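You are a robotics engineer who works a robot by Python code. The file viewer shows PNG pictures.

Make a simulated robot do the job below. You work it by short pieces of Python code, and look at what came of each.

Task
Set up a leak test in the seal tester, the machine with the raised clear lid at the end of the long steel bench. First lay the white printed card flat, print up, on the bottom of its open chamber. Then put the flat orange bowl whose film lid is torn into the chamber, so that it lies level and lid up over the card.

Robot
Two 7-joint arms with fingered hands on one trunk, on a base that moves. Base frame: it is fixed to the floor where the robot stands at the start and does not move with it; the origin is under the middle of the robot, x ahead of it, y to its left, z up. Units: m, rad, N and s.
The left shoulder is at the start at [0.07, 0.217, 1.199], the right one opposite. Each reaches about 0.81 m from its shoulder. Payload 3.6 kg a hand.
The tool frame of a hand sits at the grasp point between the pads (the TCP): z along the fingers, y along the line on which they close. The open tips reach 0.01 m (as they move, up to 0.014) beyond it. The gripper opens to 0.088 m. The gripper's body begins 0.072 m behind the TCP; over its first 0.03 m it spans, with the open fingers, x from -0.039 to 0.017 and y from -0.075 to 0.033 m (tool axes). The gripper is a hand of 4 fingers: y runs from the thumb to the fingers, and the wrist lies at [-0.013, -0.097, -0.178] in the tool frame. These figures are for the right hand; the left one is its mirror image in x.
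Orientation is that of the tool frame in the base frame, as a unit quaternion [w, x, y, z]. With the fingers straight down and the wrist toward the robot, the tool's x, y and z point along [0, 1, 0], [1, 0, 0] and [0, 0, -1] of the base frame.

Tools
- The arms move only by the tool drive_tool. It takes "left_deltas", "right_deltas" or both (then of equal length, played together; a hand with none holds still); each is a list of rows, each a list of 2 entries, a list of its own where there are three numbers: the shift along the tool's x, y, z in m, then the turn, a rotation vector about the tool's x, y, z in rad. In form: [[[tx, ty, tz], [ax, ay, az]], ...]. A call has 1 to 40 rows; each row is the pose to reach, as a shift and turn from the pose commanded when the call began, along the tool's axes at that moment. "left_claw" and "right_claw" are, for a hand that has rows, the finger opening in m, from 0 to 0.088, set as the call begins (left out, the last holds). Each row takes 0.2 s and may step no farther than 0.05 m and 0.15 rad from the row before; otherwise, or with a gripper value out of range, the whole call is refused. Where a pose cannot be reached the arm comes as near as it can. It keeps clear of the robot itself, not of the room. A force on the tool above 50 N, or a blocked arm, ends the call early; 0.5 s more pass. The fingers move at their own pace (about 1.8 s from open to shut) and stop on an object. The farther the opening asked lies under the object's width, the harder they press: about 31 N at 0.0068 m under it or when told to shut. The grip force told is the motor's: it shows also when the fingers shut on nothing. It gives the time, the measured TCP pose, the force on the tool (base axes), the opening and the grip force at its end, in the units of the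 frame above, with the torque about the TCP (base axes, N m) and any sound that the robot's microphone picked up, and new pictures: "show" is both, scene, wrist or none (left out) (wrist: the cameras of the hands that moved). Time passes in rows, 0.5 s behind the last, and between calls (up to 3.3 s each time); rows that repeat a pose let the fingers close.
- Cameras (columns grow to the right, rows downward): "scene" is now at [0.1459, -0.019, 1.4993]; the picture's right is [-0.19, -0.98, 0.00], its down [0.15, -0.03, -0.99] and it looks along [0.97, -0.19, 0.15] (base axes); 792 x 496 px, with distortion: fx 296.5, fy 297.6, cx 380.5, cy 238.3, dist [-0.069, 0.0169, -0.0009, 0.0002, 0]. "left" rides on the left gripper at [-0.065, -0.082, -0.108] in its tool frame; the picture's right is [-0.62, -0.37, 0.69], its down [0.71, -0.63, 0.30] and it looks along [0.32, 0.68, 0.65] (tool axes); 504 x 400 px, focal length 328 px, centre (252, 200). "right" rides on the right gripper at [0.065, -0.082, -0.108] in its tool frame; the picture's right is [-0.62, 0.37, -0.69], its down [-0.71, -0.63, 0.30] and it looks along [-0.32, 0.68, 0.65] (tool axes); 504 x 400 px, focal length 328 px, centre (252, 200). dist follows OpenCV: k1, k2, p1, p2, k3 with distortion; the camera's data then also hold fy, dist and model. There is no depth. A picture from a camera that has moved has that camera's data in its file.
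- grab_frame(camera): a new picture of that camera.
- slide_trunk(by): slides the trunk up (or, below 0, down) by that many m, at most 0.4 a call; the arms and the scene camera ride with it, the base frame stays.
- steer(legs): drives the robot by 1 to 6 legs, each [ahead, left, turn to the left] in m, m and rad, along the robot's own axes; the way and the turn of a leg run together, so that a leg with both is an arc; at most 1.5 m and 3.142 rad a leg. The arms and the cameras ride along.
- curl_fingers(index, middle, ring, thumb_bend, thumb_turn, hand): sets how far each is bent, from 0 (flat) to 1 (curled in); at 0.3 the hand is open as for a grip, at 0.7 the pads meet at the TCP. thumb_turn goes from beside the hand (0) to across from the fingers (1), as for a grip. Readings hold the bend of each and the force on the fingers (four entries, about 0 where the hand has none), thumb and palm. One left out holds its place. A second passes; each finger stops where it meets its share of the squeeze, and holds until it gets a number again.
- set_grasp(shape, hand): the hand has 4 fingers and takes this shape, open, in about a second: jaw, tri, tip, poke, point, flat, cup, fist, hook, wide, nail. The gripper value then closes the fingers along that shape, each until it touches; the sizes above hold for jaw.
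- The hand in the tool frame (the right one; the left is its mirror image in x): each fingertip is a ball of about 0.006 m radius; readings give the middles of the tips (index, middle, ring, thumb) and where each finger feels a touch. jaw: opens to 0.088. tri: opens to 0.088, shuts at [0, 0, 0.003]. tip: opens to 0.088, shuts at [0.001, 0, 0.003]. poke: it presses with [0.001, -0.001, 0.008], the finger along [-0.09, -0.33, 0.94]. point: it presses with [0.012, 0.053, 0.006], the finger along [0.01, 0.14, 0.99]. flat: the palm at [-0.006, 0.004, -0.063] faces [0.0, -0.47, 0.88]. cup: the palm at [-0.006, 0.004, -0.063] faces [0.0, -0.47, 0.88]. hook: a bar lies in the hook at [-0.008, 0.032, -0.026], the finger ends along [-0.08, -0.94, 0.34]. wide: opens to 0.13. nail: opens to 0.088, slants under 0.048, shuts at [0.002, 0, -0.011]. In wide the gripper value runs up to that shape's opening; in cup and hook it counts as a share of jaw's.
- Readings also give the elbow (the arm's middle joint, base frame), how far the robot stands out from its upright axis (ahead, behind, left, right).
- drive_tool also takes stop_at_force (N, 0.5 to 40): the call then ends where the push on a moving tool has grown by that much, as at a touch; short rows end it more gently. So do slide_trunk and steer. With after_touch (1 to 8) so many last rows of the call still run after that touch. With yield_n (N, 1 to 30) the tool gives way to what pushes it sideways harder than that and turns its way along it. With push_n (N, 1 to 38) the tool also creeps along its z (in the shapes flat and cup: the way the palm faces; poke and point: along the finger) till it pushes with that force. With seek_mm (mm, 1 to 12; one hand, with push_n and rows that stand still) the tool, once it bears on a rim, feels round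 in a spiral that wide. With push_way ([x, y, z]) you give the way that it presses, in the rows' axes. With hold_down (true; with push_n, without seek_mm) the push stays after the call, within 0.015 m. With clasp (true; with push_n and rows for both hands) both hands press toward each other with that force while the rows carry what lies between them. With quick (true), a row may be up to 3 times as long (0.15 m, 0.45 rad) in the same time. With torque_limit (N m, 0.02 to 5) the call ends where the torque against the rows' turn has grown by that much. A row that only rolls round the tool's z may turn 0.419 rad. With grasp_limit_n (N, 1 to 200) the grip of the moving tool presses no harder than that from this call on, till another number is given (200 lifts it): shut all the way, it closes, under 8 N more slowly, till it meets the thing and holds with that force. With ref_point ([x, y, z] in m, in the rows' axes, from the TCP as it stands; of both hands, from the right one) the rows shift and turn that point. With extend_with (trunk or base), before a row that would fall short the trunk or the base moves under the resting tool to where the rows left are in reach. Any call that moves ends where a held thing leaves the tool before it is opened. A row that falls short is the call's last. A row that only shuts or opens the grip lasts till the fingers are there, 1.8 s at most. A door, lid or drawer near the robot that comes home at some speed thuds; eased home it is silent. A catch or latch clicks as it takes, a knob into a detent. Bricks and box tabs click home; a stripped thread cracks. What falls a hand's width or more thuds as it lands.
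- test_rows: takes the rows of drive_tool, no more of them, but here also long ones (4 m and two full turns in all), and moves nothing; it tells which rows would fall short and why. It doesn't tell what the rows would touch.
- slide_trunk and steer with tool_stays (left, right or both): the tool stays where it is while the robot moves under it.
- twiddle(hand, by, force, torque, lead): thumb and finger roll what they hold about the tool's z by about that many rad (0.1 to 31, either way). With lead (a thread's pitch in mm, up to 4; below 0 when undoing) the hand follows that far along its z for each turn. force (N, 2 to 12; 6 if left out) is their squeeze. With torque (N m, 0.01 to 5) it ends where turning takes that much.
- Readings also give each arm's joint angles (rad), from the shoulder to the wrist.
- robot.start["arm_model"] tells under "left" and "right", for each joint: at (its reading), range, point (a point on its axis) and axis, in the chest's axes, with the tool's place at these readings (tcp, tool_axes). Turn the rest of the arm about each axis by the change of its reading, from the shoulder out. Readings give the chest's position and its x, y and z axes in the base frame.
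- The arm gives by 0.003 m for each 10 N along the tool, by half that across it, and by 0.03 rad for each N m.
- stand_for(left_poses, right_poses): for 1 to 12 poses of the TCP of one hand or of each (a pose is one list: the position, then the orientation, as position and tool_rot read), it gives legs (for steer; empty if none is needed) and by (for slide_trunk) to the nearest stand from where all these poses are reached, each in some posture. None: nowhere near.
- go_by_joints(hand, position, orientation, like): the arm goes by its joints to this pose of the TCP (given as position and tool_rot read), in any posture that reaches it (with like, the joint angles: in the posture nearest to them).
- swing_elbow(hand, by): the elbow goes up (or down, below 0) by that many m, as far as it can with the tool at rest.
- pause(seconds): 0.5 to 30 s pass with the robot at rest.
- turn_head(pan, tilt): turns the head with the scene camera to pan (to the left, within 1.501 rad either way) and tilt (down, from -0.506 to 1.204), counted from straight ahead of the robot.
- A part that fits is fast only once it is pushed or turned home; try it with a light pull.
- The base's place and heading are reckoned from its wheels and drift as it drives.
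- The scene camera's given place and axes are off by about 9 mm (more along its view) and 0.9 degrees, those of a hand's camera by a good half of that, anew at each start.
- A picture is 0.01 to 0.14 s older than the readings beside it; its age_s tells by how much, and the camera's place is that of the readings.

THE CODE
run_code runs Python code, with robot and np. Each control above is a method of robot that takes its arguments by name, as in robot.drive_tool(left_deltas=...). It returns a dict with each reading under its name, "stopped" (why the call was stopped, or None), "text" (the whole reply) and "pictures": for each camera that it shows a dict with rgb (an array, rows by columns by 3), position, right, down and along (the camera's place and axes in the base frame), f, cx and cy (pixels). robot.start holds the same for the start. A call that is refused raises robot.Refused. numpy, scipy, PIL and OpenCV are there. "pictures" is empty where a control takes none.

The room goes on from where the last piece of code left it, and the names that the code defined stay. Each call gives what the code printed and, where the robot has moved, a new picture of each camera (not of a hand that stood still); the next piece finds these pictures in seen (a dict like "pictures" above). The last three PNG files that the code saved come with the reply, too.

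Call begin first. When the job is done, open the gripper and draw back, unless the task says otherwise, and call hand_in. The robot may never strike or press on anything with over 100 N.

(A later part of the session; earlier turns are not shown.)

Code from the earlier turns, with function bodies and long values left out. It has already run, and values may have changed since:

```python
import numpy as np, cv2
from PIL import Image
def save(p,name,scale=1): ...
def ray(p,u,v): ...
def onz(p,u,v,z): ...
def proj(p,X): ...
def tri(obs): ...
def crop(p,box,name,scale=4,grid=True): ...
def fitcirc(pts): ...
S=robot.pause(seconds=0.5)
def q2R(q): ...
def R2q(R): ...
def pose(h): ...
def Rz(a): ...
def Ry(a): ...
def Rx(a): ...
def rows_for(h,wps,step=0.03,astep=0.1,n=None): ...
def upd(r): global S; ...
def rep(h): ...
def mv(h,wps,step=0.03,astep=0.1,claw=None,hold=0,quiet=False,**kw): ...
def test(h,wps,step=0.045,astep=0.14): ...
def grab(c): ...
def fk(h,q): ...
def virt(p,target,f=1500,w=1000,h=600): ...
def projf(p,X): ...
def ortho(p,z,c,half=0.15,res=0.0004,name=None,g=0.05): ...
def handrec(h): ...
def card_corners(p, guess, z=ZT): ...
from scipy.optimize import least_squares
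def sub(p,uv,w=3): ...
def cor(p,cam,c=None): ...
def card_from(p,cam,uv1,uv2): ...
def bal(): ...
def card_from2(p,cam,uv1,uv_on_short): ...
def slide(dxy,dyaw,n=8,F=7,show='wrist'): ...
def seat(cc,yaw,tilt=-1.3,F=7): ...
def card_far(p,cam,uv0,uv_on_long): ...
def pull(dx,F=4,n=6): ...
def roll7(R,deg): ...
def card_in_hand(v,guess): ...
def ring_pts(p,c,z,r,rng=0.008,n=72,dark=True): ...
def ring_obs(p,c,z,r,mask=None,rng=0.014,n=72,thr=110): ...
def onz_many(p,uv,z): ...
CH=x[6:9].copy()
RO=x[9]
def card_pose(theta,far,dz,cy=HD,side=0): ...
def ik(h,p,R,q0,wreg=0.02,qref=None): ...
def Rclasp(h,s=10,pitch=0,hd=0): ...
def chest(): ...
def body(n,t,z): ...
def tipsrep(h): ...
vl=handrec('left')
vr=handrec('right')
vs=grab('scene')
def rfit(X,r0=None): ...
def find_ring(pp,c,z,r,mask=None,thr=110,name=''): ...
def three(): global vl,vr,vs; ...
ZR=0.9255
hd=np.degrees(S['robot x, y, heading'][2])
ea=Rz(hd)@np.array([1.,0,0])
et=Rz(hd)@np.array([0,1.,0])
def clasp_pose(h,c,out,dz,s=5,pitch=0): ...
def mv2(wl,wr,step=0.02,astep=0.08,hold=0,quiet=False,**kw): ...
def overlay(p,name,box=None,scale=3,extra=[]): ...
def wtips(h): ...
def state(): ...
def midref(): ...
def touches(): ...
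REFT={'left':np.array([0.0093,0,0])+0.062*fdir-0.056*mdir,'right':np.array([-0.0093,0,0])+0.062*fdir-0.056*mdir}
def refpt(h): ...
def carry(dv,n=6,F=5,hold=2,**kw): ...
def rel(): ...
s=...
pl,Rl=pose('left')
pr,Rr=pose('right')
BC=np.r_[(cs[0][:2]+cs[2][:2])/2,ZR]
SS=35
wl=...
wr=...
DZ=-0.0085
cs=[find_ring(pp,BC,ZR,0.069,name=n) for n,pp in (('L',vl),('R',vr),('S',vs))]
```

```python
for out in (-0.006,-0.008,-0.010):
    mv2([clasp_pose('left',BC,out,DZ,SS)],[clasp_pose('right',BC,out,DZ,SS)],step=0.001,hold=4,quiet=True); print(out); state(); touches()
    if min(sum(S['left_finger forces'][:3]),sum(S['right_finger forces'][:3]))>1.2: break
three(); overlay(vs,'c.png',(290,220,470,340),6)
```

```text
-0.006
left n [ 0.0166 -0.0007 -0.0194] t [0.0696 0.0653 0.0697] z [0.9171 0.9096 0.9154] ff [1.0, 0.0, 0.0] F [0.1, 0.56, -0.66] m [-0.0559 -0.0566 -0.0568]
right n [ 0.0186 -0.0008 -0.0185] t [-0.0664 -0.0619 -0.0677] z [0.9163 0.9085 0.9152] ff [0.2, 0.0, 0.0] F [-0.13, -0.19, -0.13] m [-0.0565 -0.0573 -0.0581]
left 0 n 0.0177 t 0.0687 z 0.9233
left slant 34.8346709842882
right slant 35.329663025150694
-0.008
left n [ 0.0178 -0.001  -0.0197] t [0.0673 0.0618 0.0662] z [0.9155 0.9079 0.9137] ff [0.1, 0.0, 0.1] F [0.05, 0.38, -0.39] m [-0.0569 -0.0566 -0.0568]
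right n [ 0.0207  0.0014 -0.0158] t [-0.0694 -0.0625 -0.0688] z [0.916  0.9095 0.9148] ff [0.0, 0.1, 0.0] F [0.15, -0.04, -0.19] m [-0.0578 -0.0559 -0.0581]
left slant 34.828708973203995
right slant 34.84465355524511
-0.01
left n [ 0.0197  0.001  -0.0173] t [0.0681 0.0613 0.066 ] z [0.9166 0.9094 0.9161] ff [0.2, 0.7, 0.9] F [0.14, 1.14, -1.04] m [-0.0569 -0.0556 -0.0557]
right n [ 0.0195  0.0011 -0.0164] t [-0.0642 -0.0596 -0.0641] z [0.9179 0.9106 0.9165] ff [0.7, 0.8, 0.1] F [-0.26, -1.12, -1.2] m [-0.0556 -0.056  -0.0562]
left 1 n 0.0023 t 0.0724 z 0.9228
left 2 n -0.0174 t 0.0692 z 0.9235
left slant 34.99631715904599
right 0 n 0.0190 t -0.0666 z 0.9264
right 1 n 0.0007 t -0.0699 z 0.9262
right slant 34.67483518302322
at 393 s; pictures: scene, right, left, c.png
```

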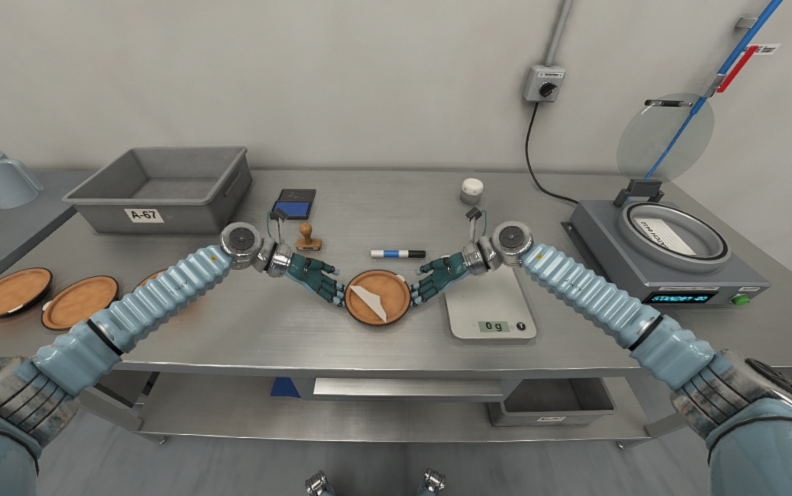

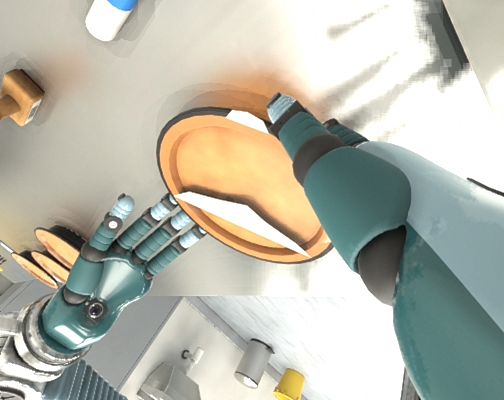

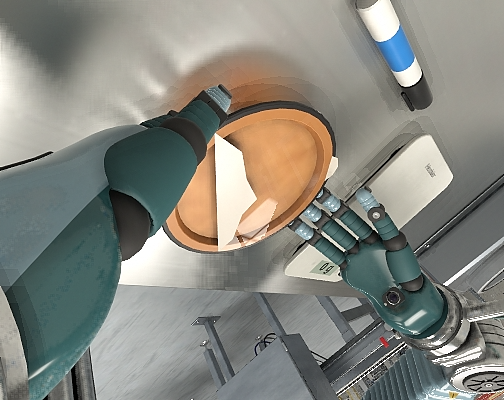

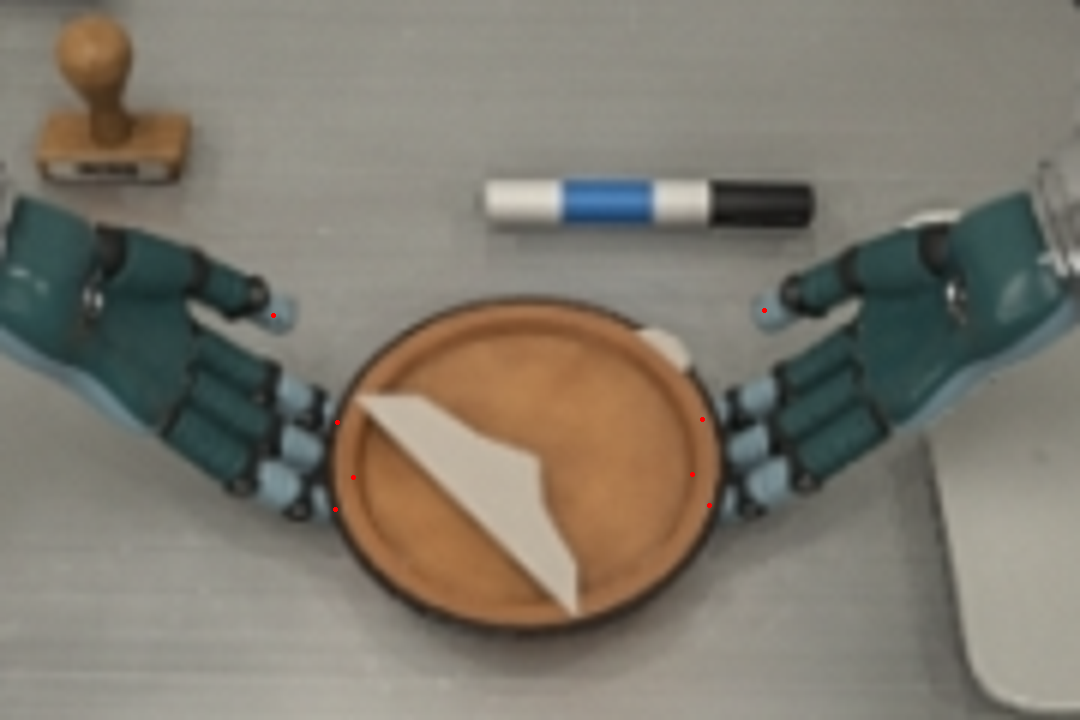

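```python
OUT=-0.010
def both(c,out,s,dz=DZ): return clasp_pose('left',c,out,dz,s),clasp_pose('right',c,out,dz,s)
def go(lst,**kw):
    return mv2([a for a,b in lst],[b for a,b in lst],**kw)
def bowl_fit(views,c0,r=0.069):
    # 3D circle fit (centre, normal) from several cameras
    c=np.array(c0,float); O=[]
    for p in views:
        x=find_ring(p,c,c[2],r,name='   ')
        O.append(ring_obs(p,x[:2],c[2],x[2],rng=0.007) if x is not None else np.zeros((0,2)))
    def f(x):
        n=np.array([x[3],x[4],1.]); out=[]
        for p,o in zip(views,O):
            if len(o)==0: continue
            o0=np.array(p['position']); D=onz_many(p,o,c[2])-o0; X=o0+D*(((x[:3]-o0)@n)/(D@n))[:,None]
            out+=list(np.linalg.norm(X-x[:3],axis=1)-r)
        return np.array(out)
    s=least_squares(f,np.r_[c,0,0],loss='cauchy',f_scale=0.001); x=s.x
    print('bowl',x[:3],'tilt n,t deg',np.degrees([x[3:]@ea[:2],x[3:]@et[:2]]),np.median(np.abs(s.fun))); return x
go([both(BC+[0,0,0.012],OUT,SS)],step=0.003,hold=3,quiet=True); state()
for k in range(3):
    upd(robot.pause(seconds=3)); state(); touches(); three(); bowl_fit([vl,vs],BC+[0,0,0.013])
overlay(vs,'c.png',(290,220,470,340),6)
```

```text
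left n [ 0.0198  0.0012 -0.0173] t [0.0649 0.059  0.0638] z [0.9293 0.9201 0.9297] ff [0.1, 2.3, 0.1] F [0.17, 1.54, -0.91] m [-0.0569 -0.0573 -0.0557]
right n [ 0.0192  0.0004 -0.0174] t [-0.0658 -0.0605 -0.064 ] z [0.927  0.9207 0.9285] ff [1.1, 0.9, 0.6] F [-0.54, -1.47, -1.24] m [-0.0571 -0.0564 -0.0549]
left n [ 0.02    0.0012 -0.0163] t [0.0648 0.0568 0.0636] z [0.9295 0.9228 0.9296] ff [0.0, 2.2, 0.0] F [0.11, 1.82, -1.2] m [-0.0569 -0.0542 -0.0558]
right n [ 0.019   0.     -0.0191] t [-0.0659 -0.0612 -0.0654] z [0.9279 0.9199 0.9275] ff [0.5, 1.1, 0.6] F [-0.06, -1.89, -1.03] m [-0.0567 -0.0575 -0.0567]
left 1 n 0.0019 t 0.0667 z 0.9425
left slant 34.99548301044072
right 0 n 0.0188 t -0.0706 z 0.9363
right 1 n -0.0009 t -0.0569 z 0.9209
right 2 n -0.0181 t -0.0711 z 0.9358
right slant 34.839763362061454
    52 [ 0.5691 -0.0851  0.0695] 0.00071
    61 [ 0.5701 -0.0825  0.0708] 0.00075
bowl [ 0.5689 -0.0823  0.9399] tilt n,t deg [-1.9866 -0.2522] 0.0008961181232793602
left n [ 0.0198  0.0011 -0.0165] t [0.0654 0.0604 0.0642] z [0.9292 0.9207 0.9294] ff [0.6, 1.7, 0.4] F [0.23, 1.72, -1.18] m [-0.0569 -0.0576 -0.0558]
right n [ 0.0194  0.0007 -0.0186] t [-0.0663 -0.0599 -0.0643] z [0.9288 0.9216 0.9284] ff [0.0, 1.0, 1.5] F [-0.25, -1.81, -1.2] m [-0.0561 -0.055  -0.0548]
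left 0 n 0.0199 t 0.0677 z 0.9364
left 1 n 0.0018 t 0.0699 z 0.9372
left 2 n -0.0167 t 0.0682 z 0.9376
left slant 34.840676475149905
right 1 n -0.0009 t -0.0548 z 0.9230
right 2 n -0.0167 t -0.0678 z 0.9389
right slant 34.839763362061454
    42 [ 0.5698 -0.0797  0.0707] 0.0005
    61 [ 0.5686 -0.0787  0.0685] 0.00029
bowl [ 0.5693 -0.0793  0.9384] tilt n,t deg [0.7482 2.0882] 0.0007144475679003795
left n [ 0.0188  0.0017 -0.0184] t [0.0637 0.0604 0.0648] z [0.9303 0.9217 0.9275] ff [0.1, 1.4, 1.3] F [0.24, 1.75, -1.13] m [-0.0549 -0.0571 -0.0574]
right n [ 0.0192  0.0006 -0.0181] t [-0.0642 -0.0606 -0.0648] z [0.929  0.9212 0.9278] ff [2.2, 0.3, 0.1] F [-0.39, -1.77, -1.2] m [-0.0542 -0.0559 -0.0556]
left 1 n 0.0016 t 0.0558 z 0.9236
left 2 n -0.0174 t 0.0675 z 0.9361
left slant 34.750160062720234
right 0 n 0.0188 t -0.0677 z 0.9395
right slant 34.67772073557025
    49 [ 0.5704 -0.0843  0.0674] 0.00095
    60 [ 0.5695 -0.08    0.0693] 0.00019
bowl [ 0.5695 -0.0805  0.9387] tilt n,t deg [-1.3956  0.2353] 0.0007387652956231533
at 405 s; pictures: scene, right, left, c.png
```

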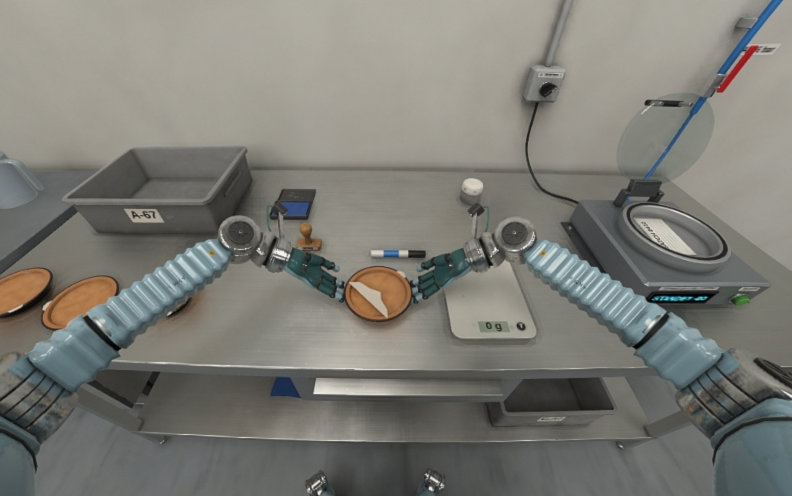

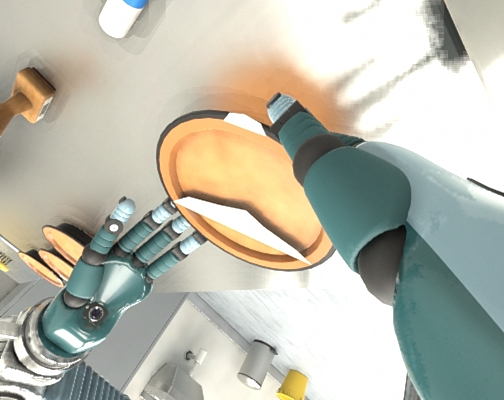

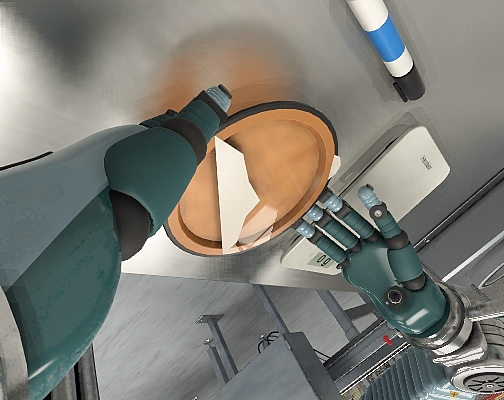

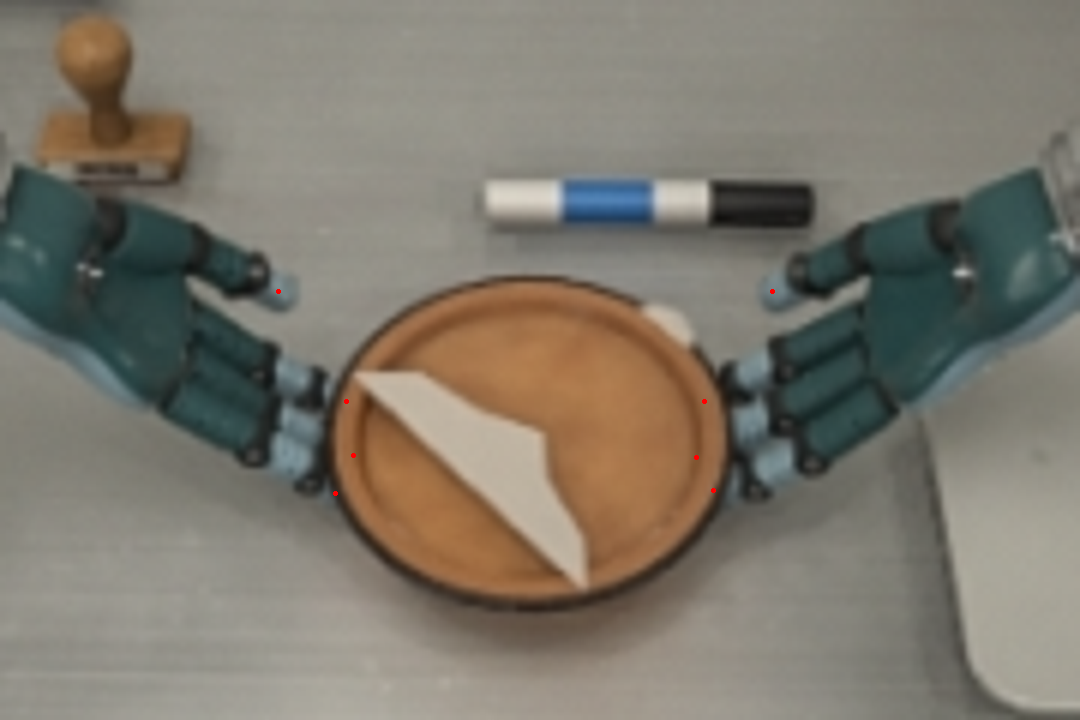

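```python
OUT=-0.0093
go([both(BC+[0,0,0.145],OUT,SS)],step=0.007,hold=3); state()
three(); bowl_fit([vl,vs],BC+[0,0,0.145])
x,y,a=S['robot x, y, heading']; dv=CH[:2]+[0.006,-0.005]-np.array([x,y]); print('chamber n,t',dv@ea[:2],dv@et[:2],'bowl',(BC[:2]-[x,y])@ea[:2],(BC[:2]-[x,y])@et[:2],S['stands out'])
```

```text
left t 409.9 stop None p [ 0.5873 -0.0253  1.1458] z [-0.139  -0.9828  0.1216] y [-0.0156 -0.1206 -0.9926] F [-0.6, 1.8, -0.8] gap 0.0806 grip 0.0 q [1.086, 0.859, -0.965, 1.644, -1.026, 1.168, -1.0] elb [0.3612, 0.3708, 1.1527]
right t 409.9 stop None p [ 0.5717 -0.1355  1.1445] z [0.1332 0.9832 0.1246] y [ 0.0182  0.1233 -0.9922] F [0.4, -1.3, -2.1] gap 0.0805 grip 0.1 q [1.079, 0.876, -0.963, 1.651, -1.012, 1.166, -1.012] elb [0.2421, -0.4523, 1.1535]
left n [ 0.0186  0.0012 -0.0191] t [0.0651 0.0613 0.0655] z [1.0634 1.0554 1.0618] ff [0.0, 0.1, 1.9] F [0.33, 1.3, -1.34] m [-0.0557 -0.0571 -0.0568]
right n [ 0.0197  0.0008 -0.0181] t [-0.0661 -0.0621 -0.0658] z [1.0628 1.0533 1.061 ] ff [1.2, 1.0, 0.0] F [-0.3, -1.29, -1.46] m [-0.0551 -0.0572 -0.0556]
    29 [ 0.5682 -0.0836  0.0703] 0.00032
    58 [ 0.5683 -0.0805  0.0672] 0.00054
bowl [ 0.5691 -0.0811  1.0705] tilt n,t deg [1.8675 1.6651] 0.0005732640877177259
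chamber n,t 0.6542737960224873 -0.695975065532457 bowl 0.5264311401409212 0.0027858372257922597 [0.619, 0.319, 0.488, 0.492]
at 410 s; pictures: scene, right, left
```

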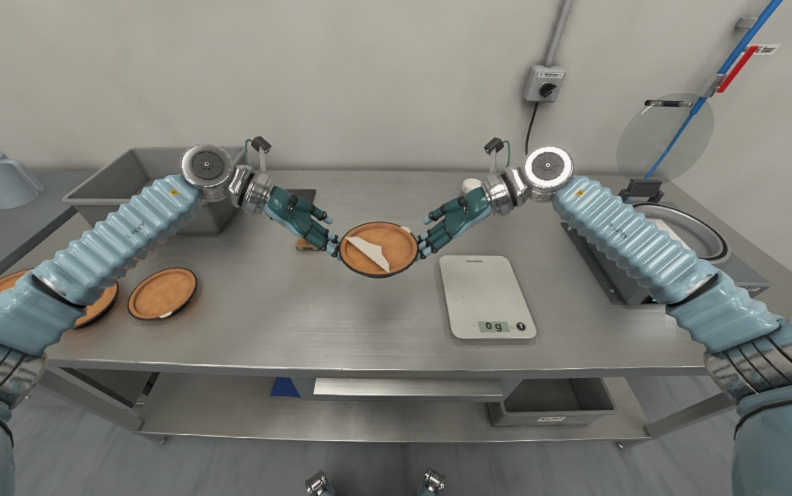

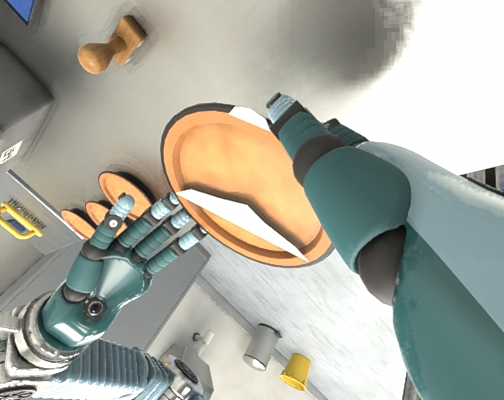

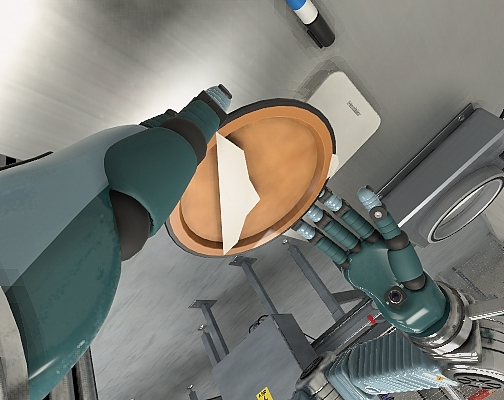

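```python
r=upd(robot.steer(legs=[[0.03,-0.685,0.005]])); print(r['stopped'],r['robot x, y, heading'],r['stands out'])
def frame_update():
    global hd,ea,et,BC
    Rl=pose('left')[1]; Rr=pose('right')[1]
    a=(-Rl[:,0]+Rr[:,0])/2; hd=np.degrees(np.arctan2(a[1],a[0])); ea=Rz(hd)@np.array([1.,0,0]); et=Rz(hd)@np.array([0,1.,0])
    m=sum(pose(h)[0]+pose(h)[1]@REFT[h] for h in ('left','right'))/2
    BC=m-[0,0,DZ]; print('hd',hd,'BC',BC)
frame_update(); state()
three(); xb=bowl_fit([vl,vs],BC)
crop(vs,(280,100,480,330),'c.png',4)
```

```text
None [-0.0125, -0.6913, -0.154] [0.62, 0.317, 0.487, 0.493]
hd -8.872461703450243 BC [ 0.5056 -0.7743  1.0712]
left n [ 0.0194  0.0004 -0.0179] t [0.0656 0.0603 0.0662] z [1.0648 1.0563 1.0631] ff [0.1, 1.4, 0.2] F [0.1, 1.1, -1.4] m [-0.0553 -0.0559 -0.0568]
right n [ 0.0195  0.0004 -0.0174] t [-0.0673 -0.0612 -0.0679] z [1.0602 1.0531 1.0574] ff [0.8, 0.9, 0.0] F [-0.6, -1.9, -1.3] m [-0.0581 -0.0572 -0.06  ]
    27 [ 0.5113 -0.7786  0.0648] 0.00046
    30 [ 0.5066 -0.7739  0.0704] 0.00059
bowl [ 0.5055 -0.7734  1.0705] tilt n,t deg [-3.8579  0.3825] 0.0006071768220487703
at 432 s; pictures: scene, right, left, c.png
```

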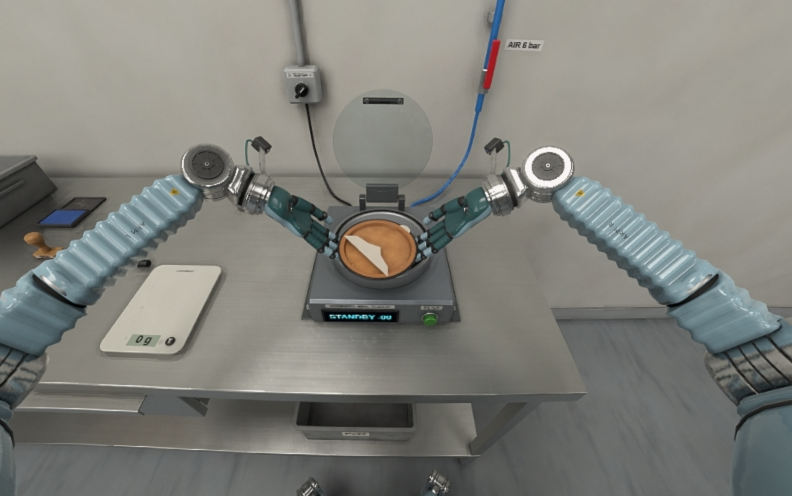

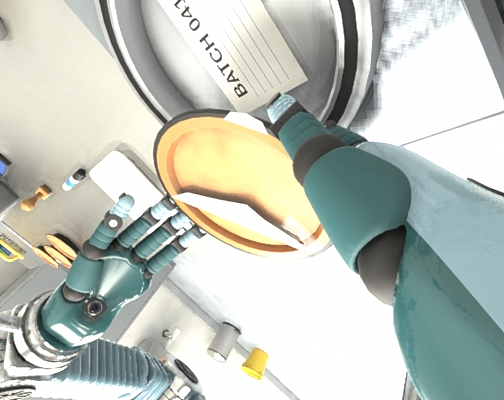

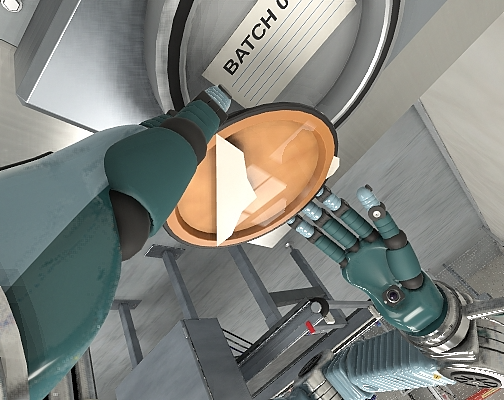

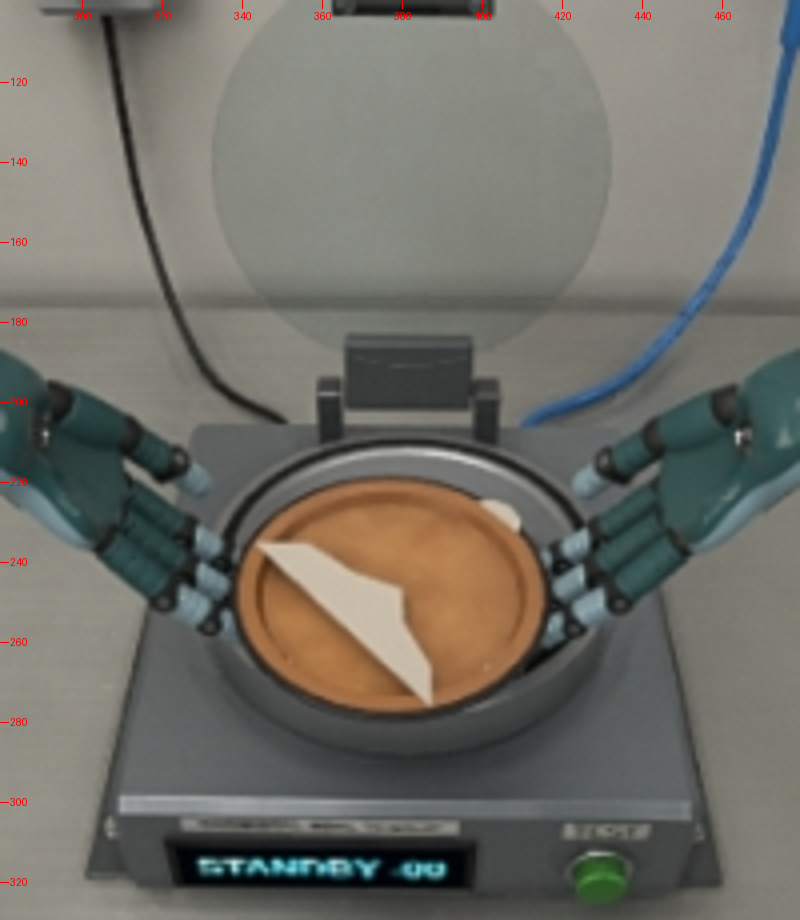

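```python
def chamber_fit(p,c0,name,thr=75,excl=None):
    c=np.array(c0[:2],float)
    for rg in (0.018,0.011):
        o=ring_obs(p,c,CH[2],RO,None,rng=rg,n=120,thr=thr)
        if len(o)<5: print(name,'few'); return None
        X=onz_many(p,o,CH[2])[:,:2]
        # ransac with fixed radius
        best=None
        for dx in np.arange(-0.016,0.0161,0.001):
            for dy in np.arange(-0.016,0.0161,0.001):
                e=np.abs(np.linalg.norm(X-c-[dx,dy],axis=1)-0.0968); sc=np.minimum(e,0.0015).sum()
                if best is None or sc<best[0]: best=(sc,c+[dx,dy])
        s=least_squares(lambda x:np.linalg.norm(X-x,axis=1)-0.0968,best[1],loss='cauchy',f_scale=0.0004); c=s.x
    inl=np.abs(s.fun)<0.001; ang=np.degrees(np.arctan2((X-c)@et[:2],(X-c)@ea[:2]))[inl]
    print(name,inl.sum(),'of',len(X),c,'angles',np.round(np.sort(ang)[::4])); return c
c0=CH[:2]+[0.012,-0.012]
cl=chamber_fit(vl,c0,'L'); cr=chamber_fit(vr,c0,'R',thr=100); csn=chamber_fit(vs,c0,'S')
I=Image.new('RGB',(1600,800)); I.paste(ortho(vl,CH[2],c0,0.16,0.0004,g=0.02),(0,0)); I.paste(ortho(vr,CH[2],c0,0.16,0.0004,g=0.02),(800,0)); I.save('a.png')
```

```text
L 24 of 39 [ 0.5895 -0.7985] angles [-99. -87. -75. -63. -51. -39.]
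R 28 of 37 [ 0.5856 -0.7867] angles [-147. -135.   39.   51.   63.   75.   87.]
S 43 of 76 [ 0.5893 -0.7955] angles [-141.  -72.  -60.  -48.  -36.    9.   33.   45.   57.   69.   81.]
at 432 s; pictures: a.png
```

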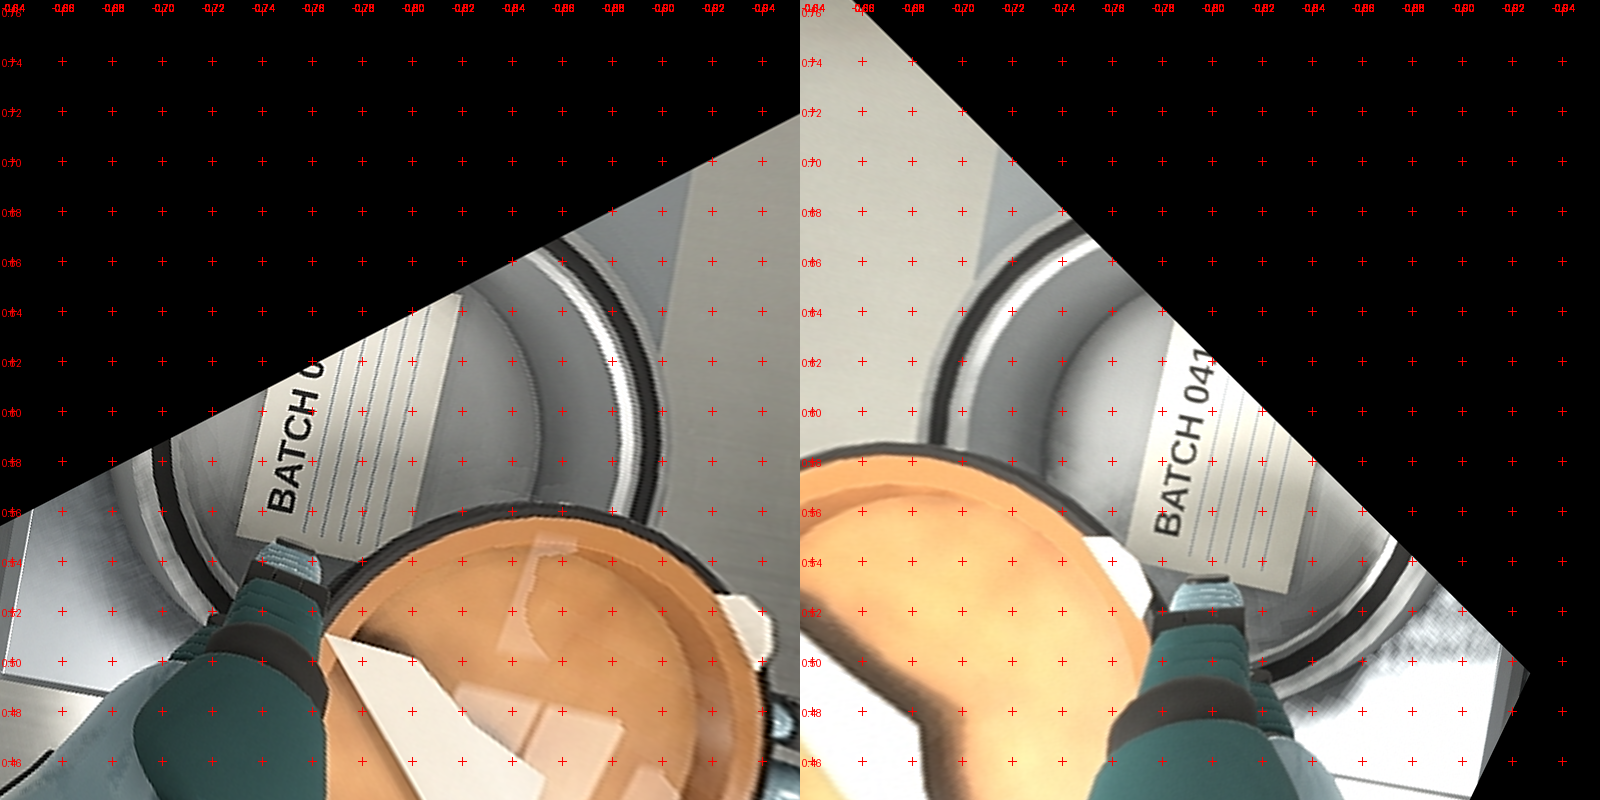

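```python
C2=np.array([0.588,-0.7935,0.0])
def at(z,d=(0,0)): return C2+[0,0,z]+d[0]*ea+d[1]*et
t=go([both(at(1.07),OUT,SS),both(at(1.045),OUT,SS),both(at(1.02),-0.006,18),both(at(1.007),-0.004,10),both(at(1.06),0.03,10)],test=True)
if 'every row is in reach' in t:
    go([both(at(1.068),OUT,SS),both(at(1.05),OUT,SS)],step=0.005,hold=3)
    BC=at(1.05); state()
    three(); xb=bowl_fit([vl,vs],BC)
    CH[2]=1.011
    cl=chamber_fit(vl,C2,'L'); cr=chamber_fit(vr,C2,'R',thr=100); csn=chamber_fit(vs,C2,'S')
    overlay(vs,'c.png',(290,170,470,300),6)
```

```text
every row is in reach
left fingertips at the last pose, as now bent (base frame): [[0.623, -0.692, 1.051], [0.604, -0.69, 1.042], [0.587, -0.684, 1.05], [0.648, -0.688, 1.089]]
right fingertips at the last pose, as now bent (base frame): [[0.59, -0.898, 1.053], [0.571, -0.896, 1.042], [0.553, -0.894, 1.051], [0.613, -0.91, 1.09]]
left t 437.2 stop None p [ 0.6055 -0.7377  1.1233] z [-0.1459 -0.9821  0.1189] y [-0.0172 -0.1176 -0.9929] F [-1.3, 0.2, -0.9] gap 0.0806 grip 0.1 q [1.189, 0.579, -1.0, 1.154, -1.063, 1.286, -1.182] elb [0.3444, -0.3902, 1.1523]
right t 437.2 stop None p [ 0.5887 -0.8486  1.1239] z [0.1544 0.981  0.1175] y [ 0.0176  0.1162 -0.9931] F [-0.4, -0.4, -1.0] gap 0.0 grip 0.1 q [1.187, 0.609, -0.993, 1.148, -1.045, 1.314, -1.203] elb [0.2288, -1.0854, 1.1562]
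left n [ 0.0192 -0.0001 -0.019 ] t [0.0699 0.0644 0.0675] z [1.0387 1.0319 1.0395] ff [0.1, 0.8, 0.6] F [-0.3, 0.96, -1.23] m [-0.0582 -0.0577 -0.056 ]
right n [ 0.0195 -0.0001 -0.0181] t [-0.0656 -0.0595 -0.0652] z [1.0407 1.0337 1.0402] ff [0.8, 0.3, 0.2] F [-0.05, -1.0, -1.16] m [-0.0567 -0.0556 -0.0567]
    43 [ 0.5881 -0.7903  0.0706] 0.00037
    58 [ 0.5841 -0.7913  0.0688] 0.0005
bowl [ 0.587  -0.7922  1.0474] tilt n,t deg [-0.2073  2.068 ] 0.0009988697443268288
L 55 of 72 [ 0.589  -0.7958] angles [-156.  -36.  -24.  -12.   -0.   12.   24.   36.   48.   60.   72.   84.
   96.  174.]
R 49 of 60 [ 0.5868 -0.789 ] angles [-102.  -90.  -78.  -66.  -54.  -42.  -30.  -18.   -6.    6.   18.   30.
   45.]
S 68 of 75 [ 0.5866 -0.7953] angles [-177. -165. -153. -141. -129. -117. -105.  -93.  -78.   87.   99.  111.
  123.  135.  147.  159.  171.]
at 437 s; pictures: scene, right, left, c.png
```

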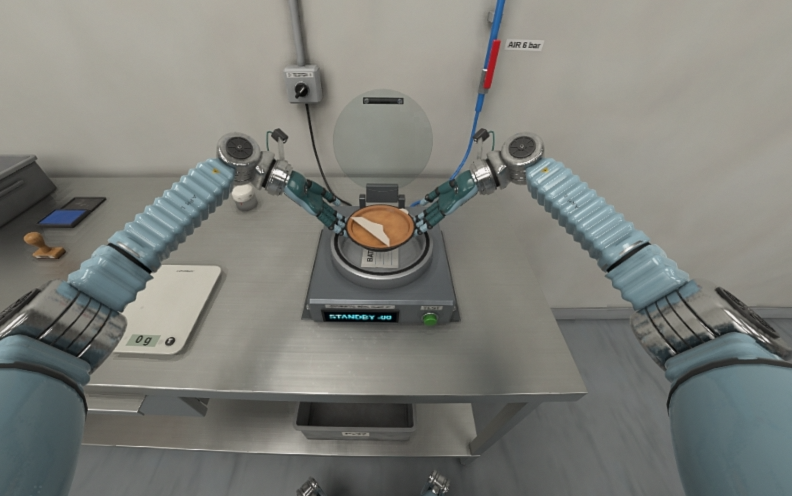

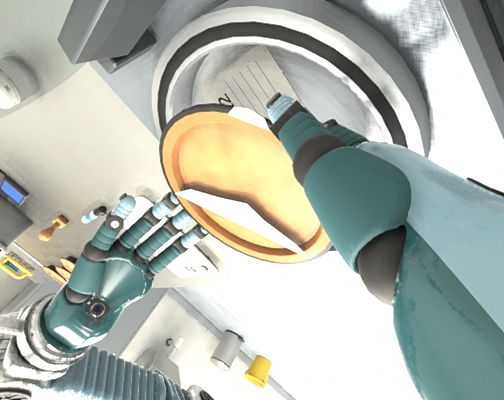

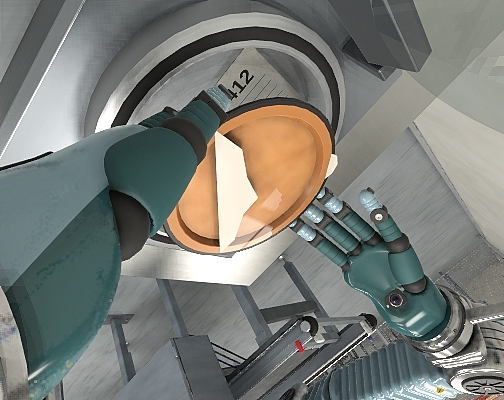

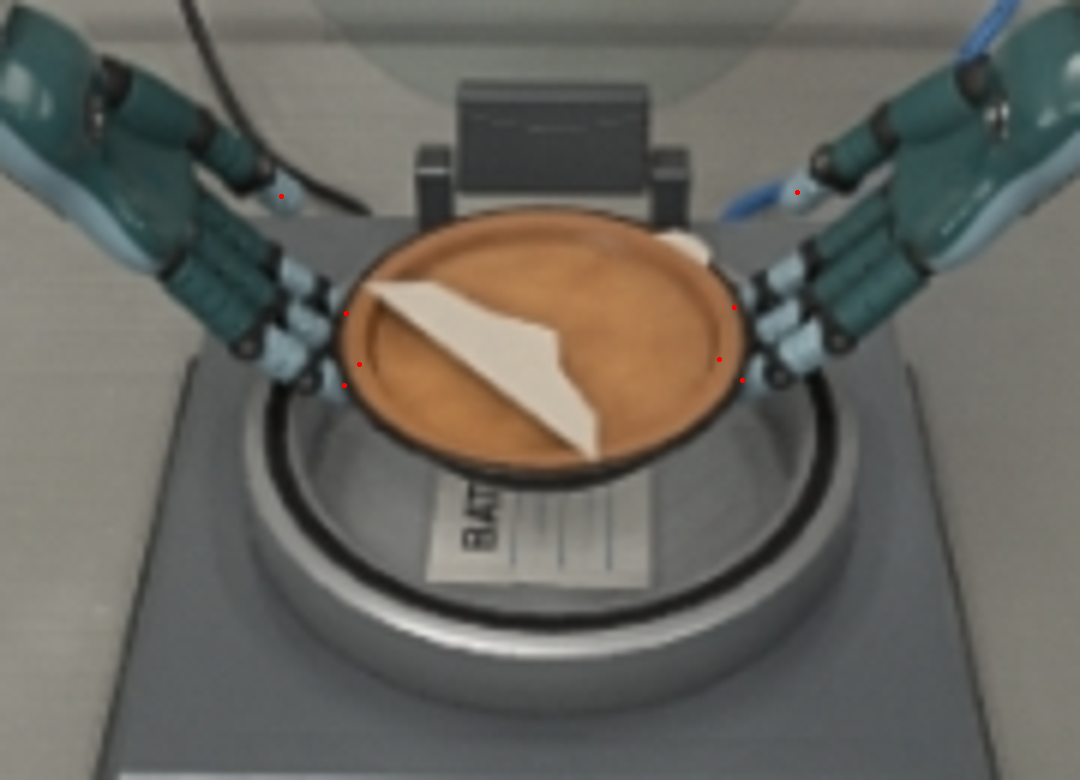

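```python
C2=np.array([0.588,-0.7935,0.0])
go([both(at(1.030),OUT,SS)],step=0.003,hold=2,quiet=True); BC=at(1.03); state()
go([both(at(1.024),-0.0085,23),both(at(1.018),-0.007,13)],step=0.002,astep=0.03,hold=3,quiet=True); BC=at(1.018); state(); touches()
three(); xb=bowl_fit([vl,vs],BC)
overlay(vs,'c.png',(290,170,470,300),6)
```

```text
left n [ 0.0214  0.0017 -0.0168] t [0.0668 0.0604 0.0635] z [1.0219 1.0136 1.0217] ff [0.0, 0.1, 3.0] F [-0.22, 3.07, -1.16] m [-0.0563 -0.0557 -0.0535]
right n [ 0.0198  0.     -0.018 ] t [-0.0654 -0.0609 -0.0667] z [1.0194 1.0123 1.0188] ff [3.1, 0.0, 0.1] F [0.2, -3.37, -1.28] m [-0.0552 -0.0556 -0.0567]
left n [ 0.0187  0.0004 -0.0185] t [0.0687 0.0692 0.0684] z [1.0102 0.9994 1.0085] ff [1.3, 2.3, 0.7] F [0.29, 2.97, -1.36] m [-0.0563 -0.0593 -0.0565]
right n [ 0.0192 -0.0003 -0.0185] t [-0.0693 -0.068  -0.0681] z [1.0129 1.003  1.0114] ff [0.0, 1.4, 2.6] F [-0.46, -2.87, -0.97] m [-0.0564 -0.0574 -0.0556]
left 0 n 0.0172 t 0.0661 z 1.0143
left 1 n 0.0010 t 0.0694 z 1.0148
left 2 n -0.0185 t 0.0669 z 1.0151
left slant 13.078531162769515
right 1 n 0.0003 t -0.0707 z 1.0222
right 2 n -0.0162 t -0.0686 z 1.0222
right slant 13.08181233209813
    36 [ 0.5861 -0.797   0.0717] 0.00044
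    52 [ 0.5882 -0.7941  0.0701] 0.00065
bowl [ 0.5858 -0.7943  1.02  ] tilt n,t deg [-1.21    2.6522] 0.0008524835375821604
at 445 s; pictures: scene, right, left, c.png
```

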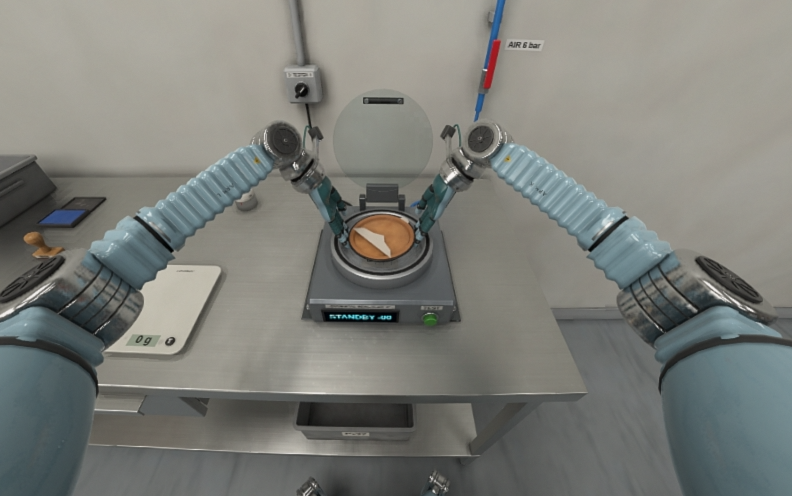

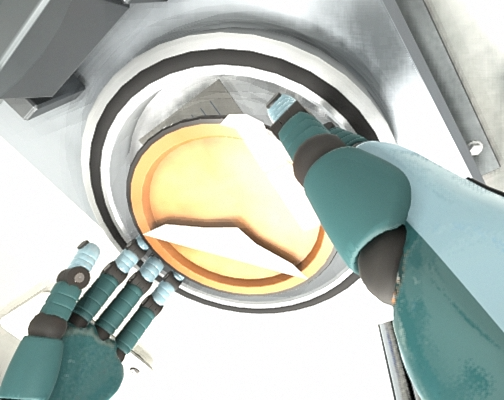

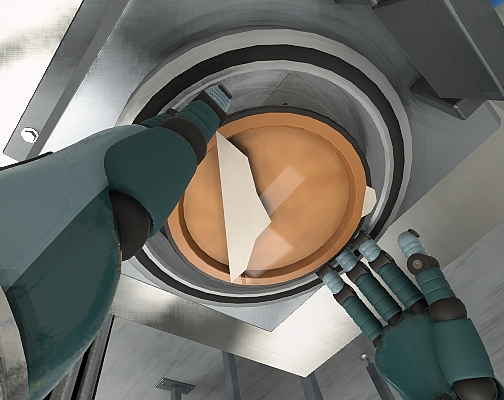

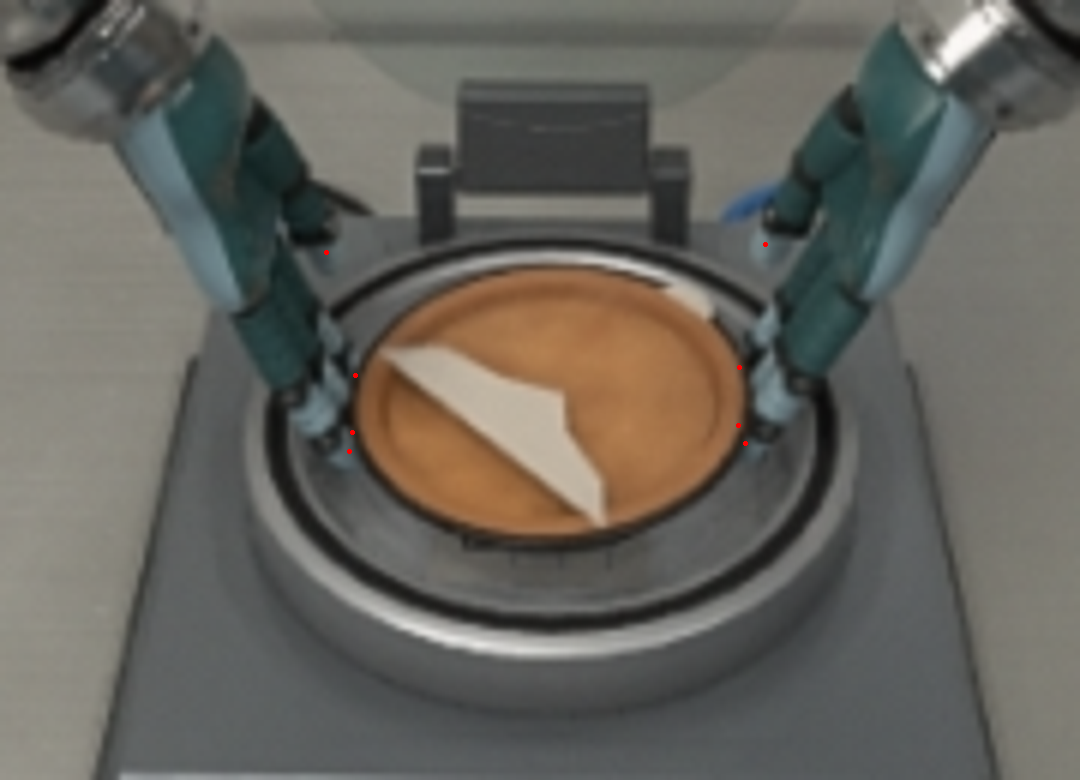

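```python
r=go([both(at(1.012),-0.0063,10),both(at(1.007),-0.0055,9)],step=0.001,astep=0.02,hold=3,quiet=True,stop_at_force=4); print(r['stopped']); BC=at(1.007); state(); touches()
three(); overlay(vs,'c.png',(290,170,470,300),6)
```

```text
None
left n [ 0.019   0.0004 -0.019 ] t [0.0695 0.0675 0.0688] z [0.9988 0.9884 0.9974] ff [0.0, 1.0, 2.7] F [0.55, 2.77, -0.79] m [-0.0563 -0.0559 -0.0556]
right n [ 0.0202  0.0006 -0.0178] t [-0.0699 -0.0659 -0.0676] z [0.9959 0.9881 0.9967] ff [1.5, 1.5, 0.4] F [-0.35, -2.52, -1.24] m [-0.0579 -0.0552 -0.0556]
left 1 n 0.0009 t 0.0697 z 1.0041
left 2 n -0.0183 t 0.0680 z 1.0049
left slant 9.236664264278975
right 0 n 0.0204 t -0.0688 z 1.0086
right 1 n 0.0002 t -0.0714 z 1.0077
right 2 n -0.0154 t -0.0694 z 1.0083
right slant 8.976271816078386
at 449 s; pictures: scene, right, left, c.png
```

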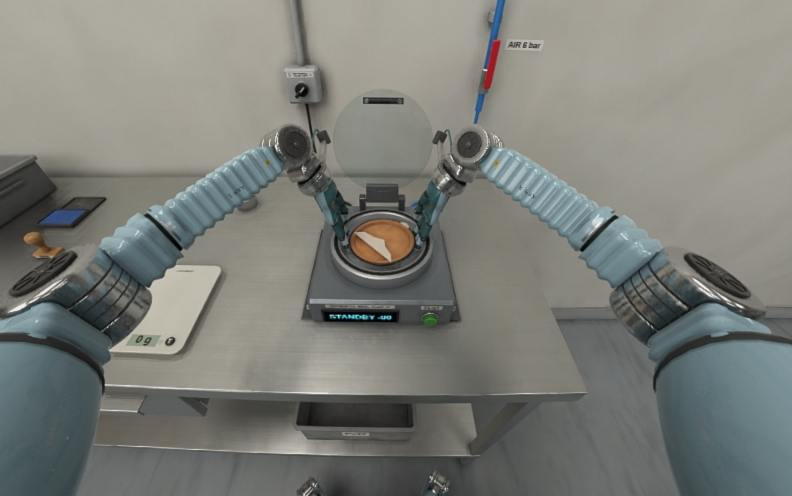

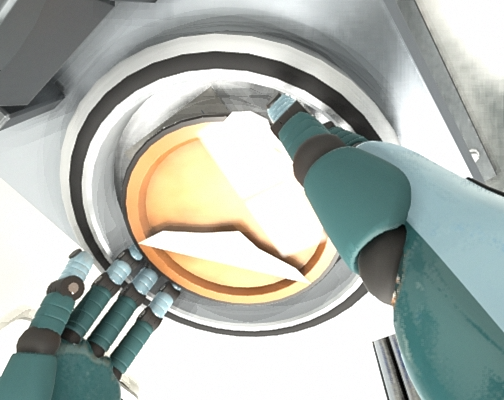

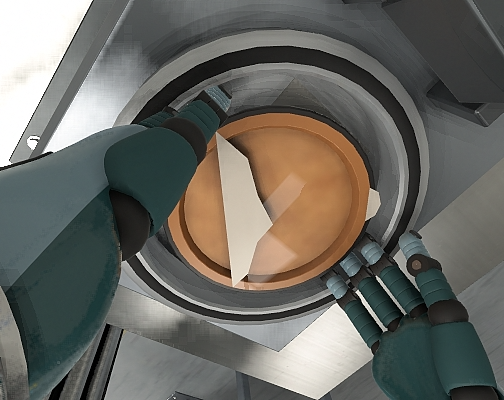

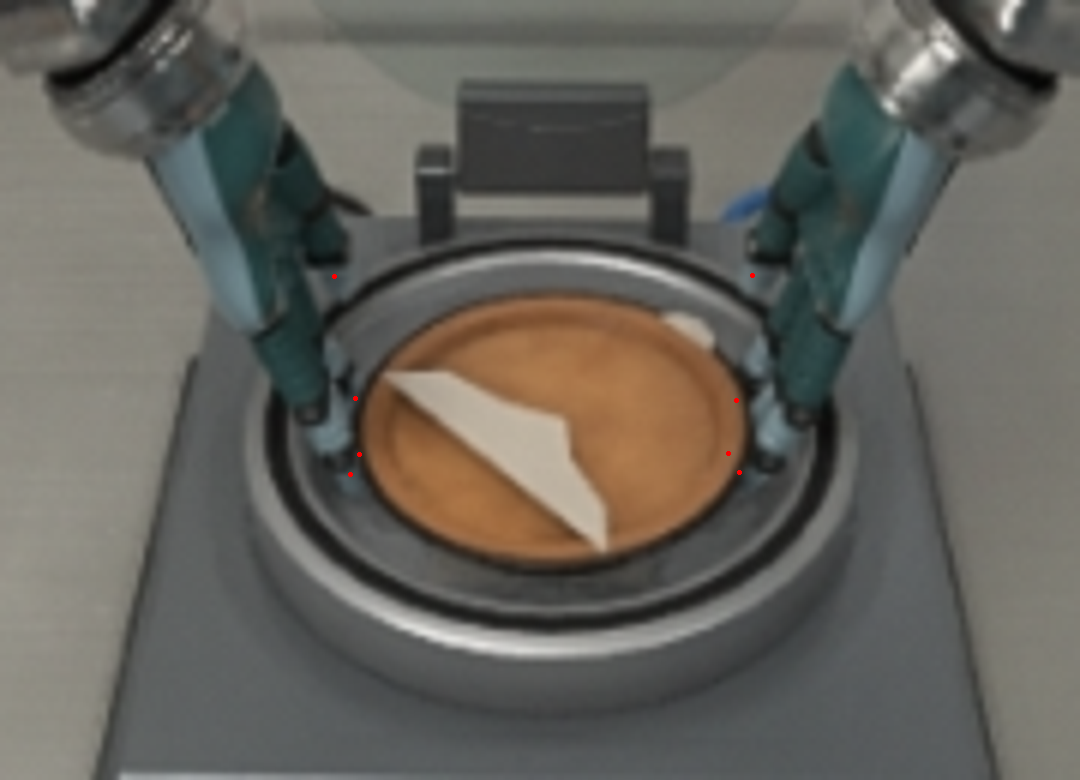

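```python
r=go([both(at(1.008),-0.002,3),both(at(1.009),0.0012,0)],step=0.002,astep=0.015,hold=4,quiet=True,stop_at_force=6); print(r['stopped']); BC=at(1.008); state(); touches()
three(); overlay(vs,'c.png',(290,170,470,300),6)
```

```text
None
left n [ 0.0178 -0.001  -0.0201] t [0.0746 0.0721 0.0738] z [1.0015 0.991  0.9996] ff [0.0, 0.0, 0.1] F [-0.32, 0.27, -0.24] m [-0.0563 -0.0539 -0.0556]
right n [ 0.0183 -0.0013 -0.0197] t [-0.0742 -0.0739 -0.0745] z [1.0007 0.9911 1.    ] ff [0.0, 0.2, 0.0] F [0.05, -0.06, 0.13] m [-0.0555 -0.0552 -0.0556]
left slant 0.4118096866976795
right slant 0.5260345696292901
at 453 s; pictures: scene, right, left, c.png
```

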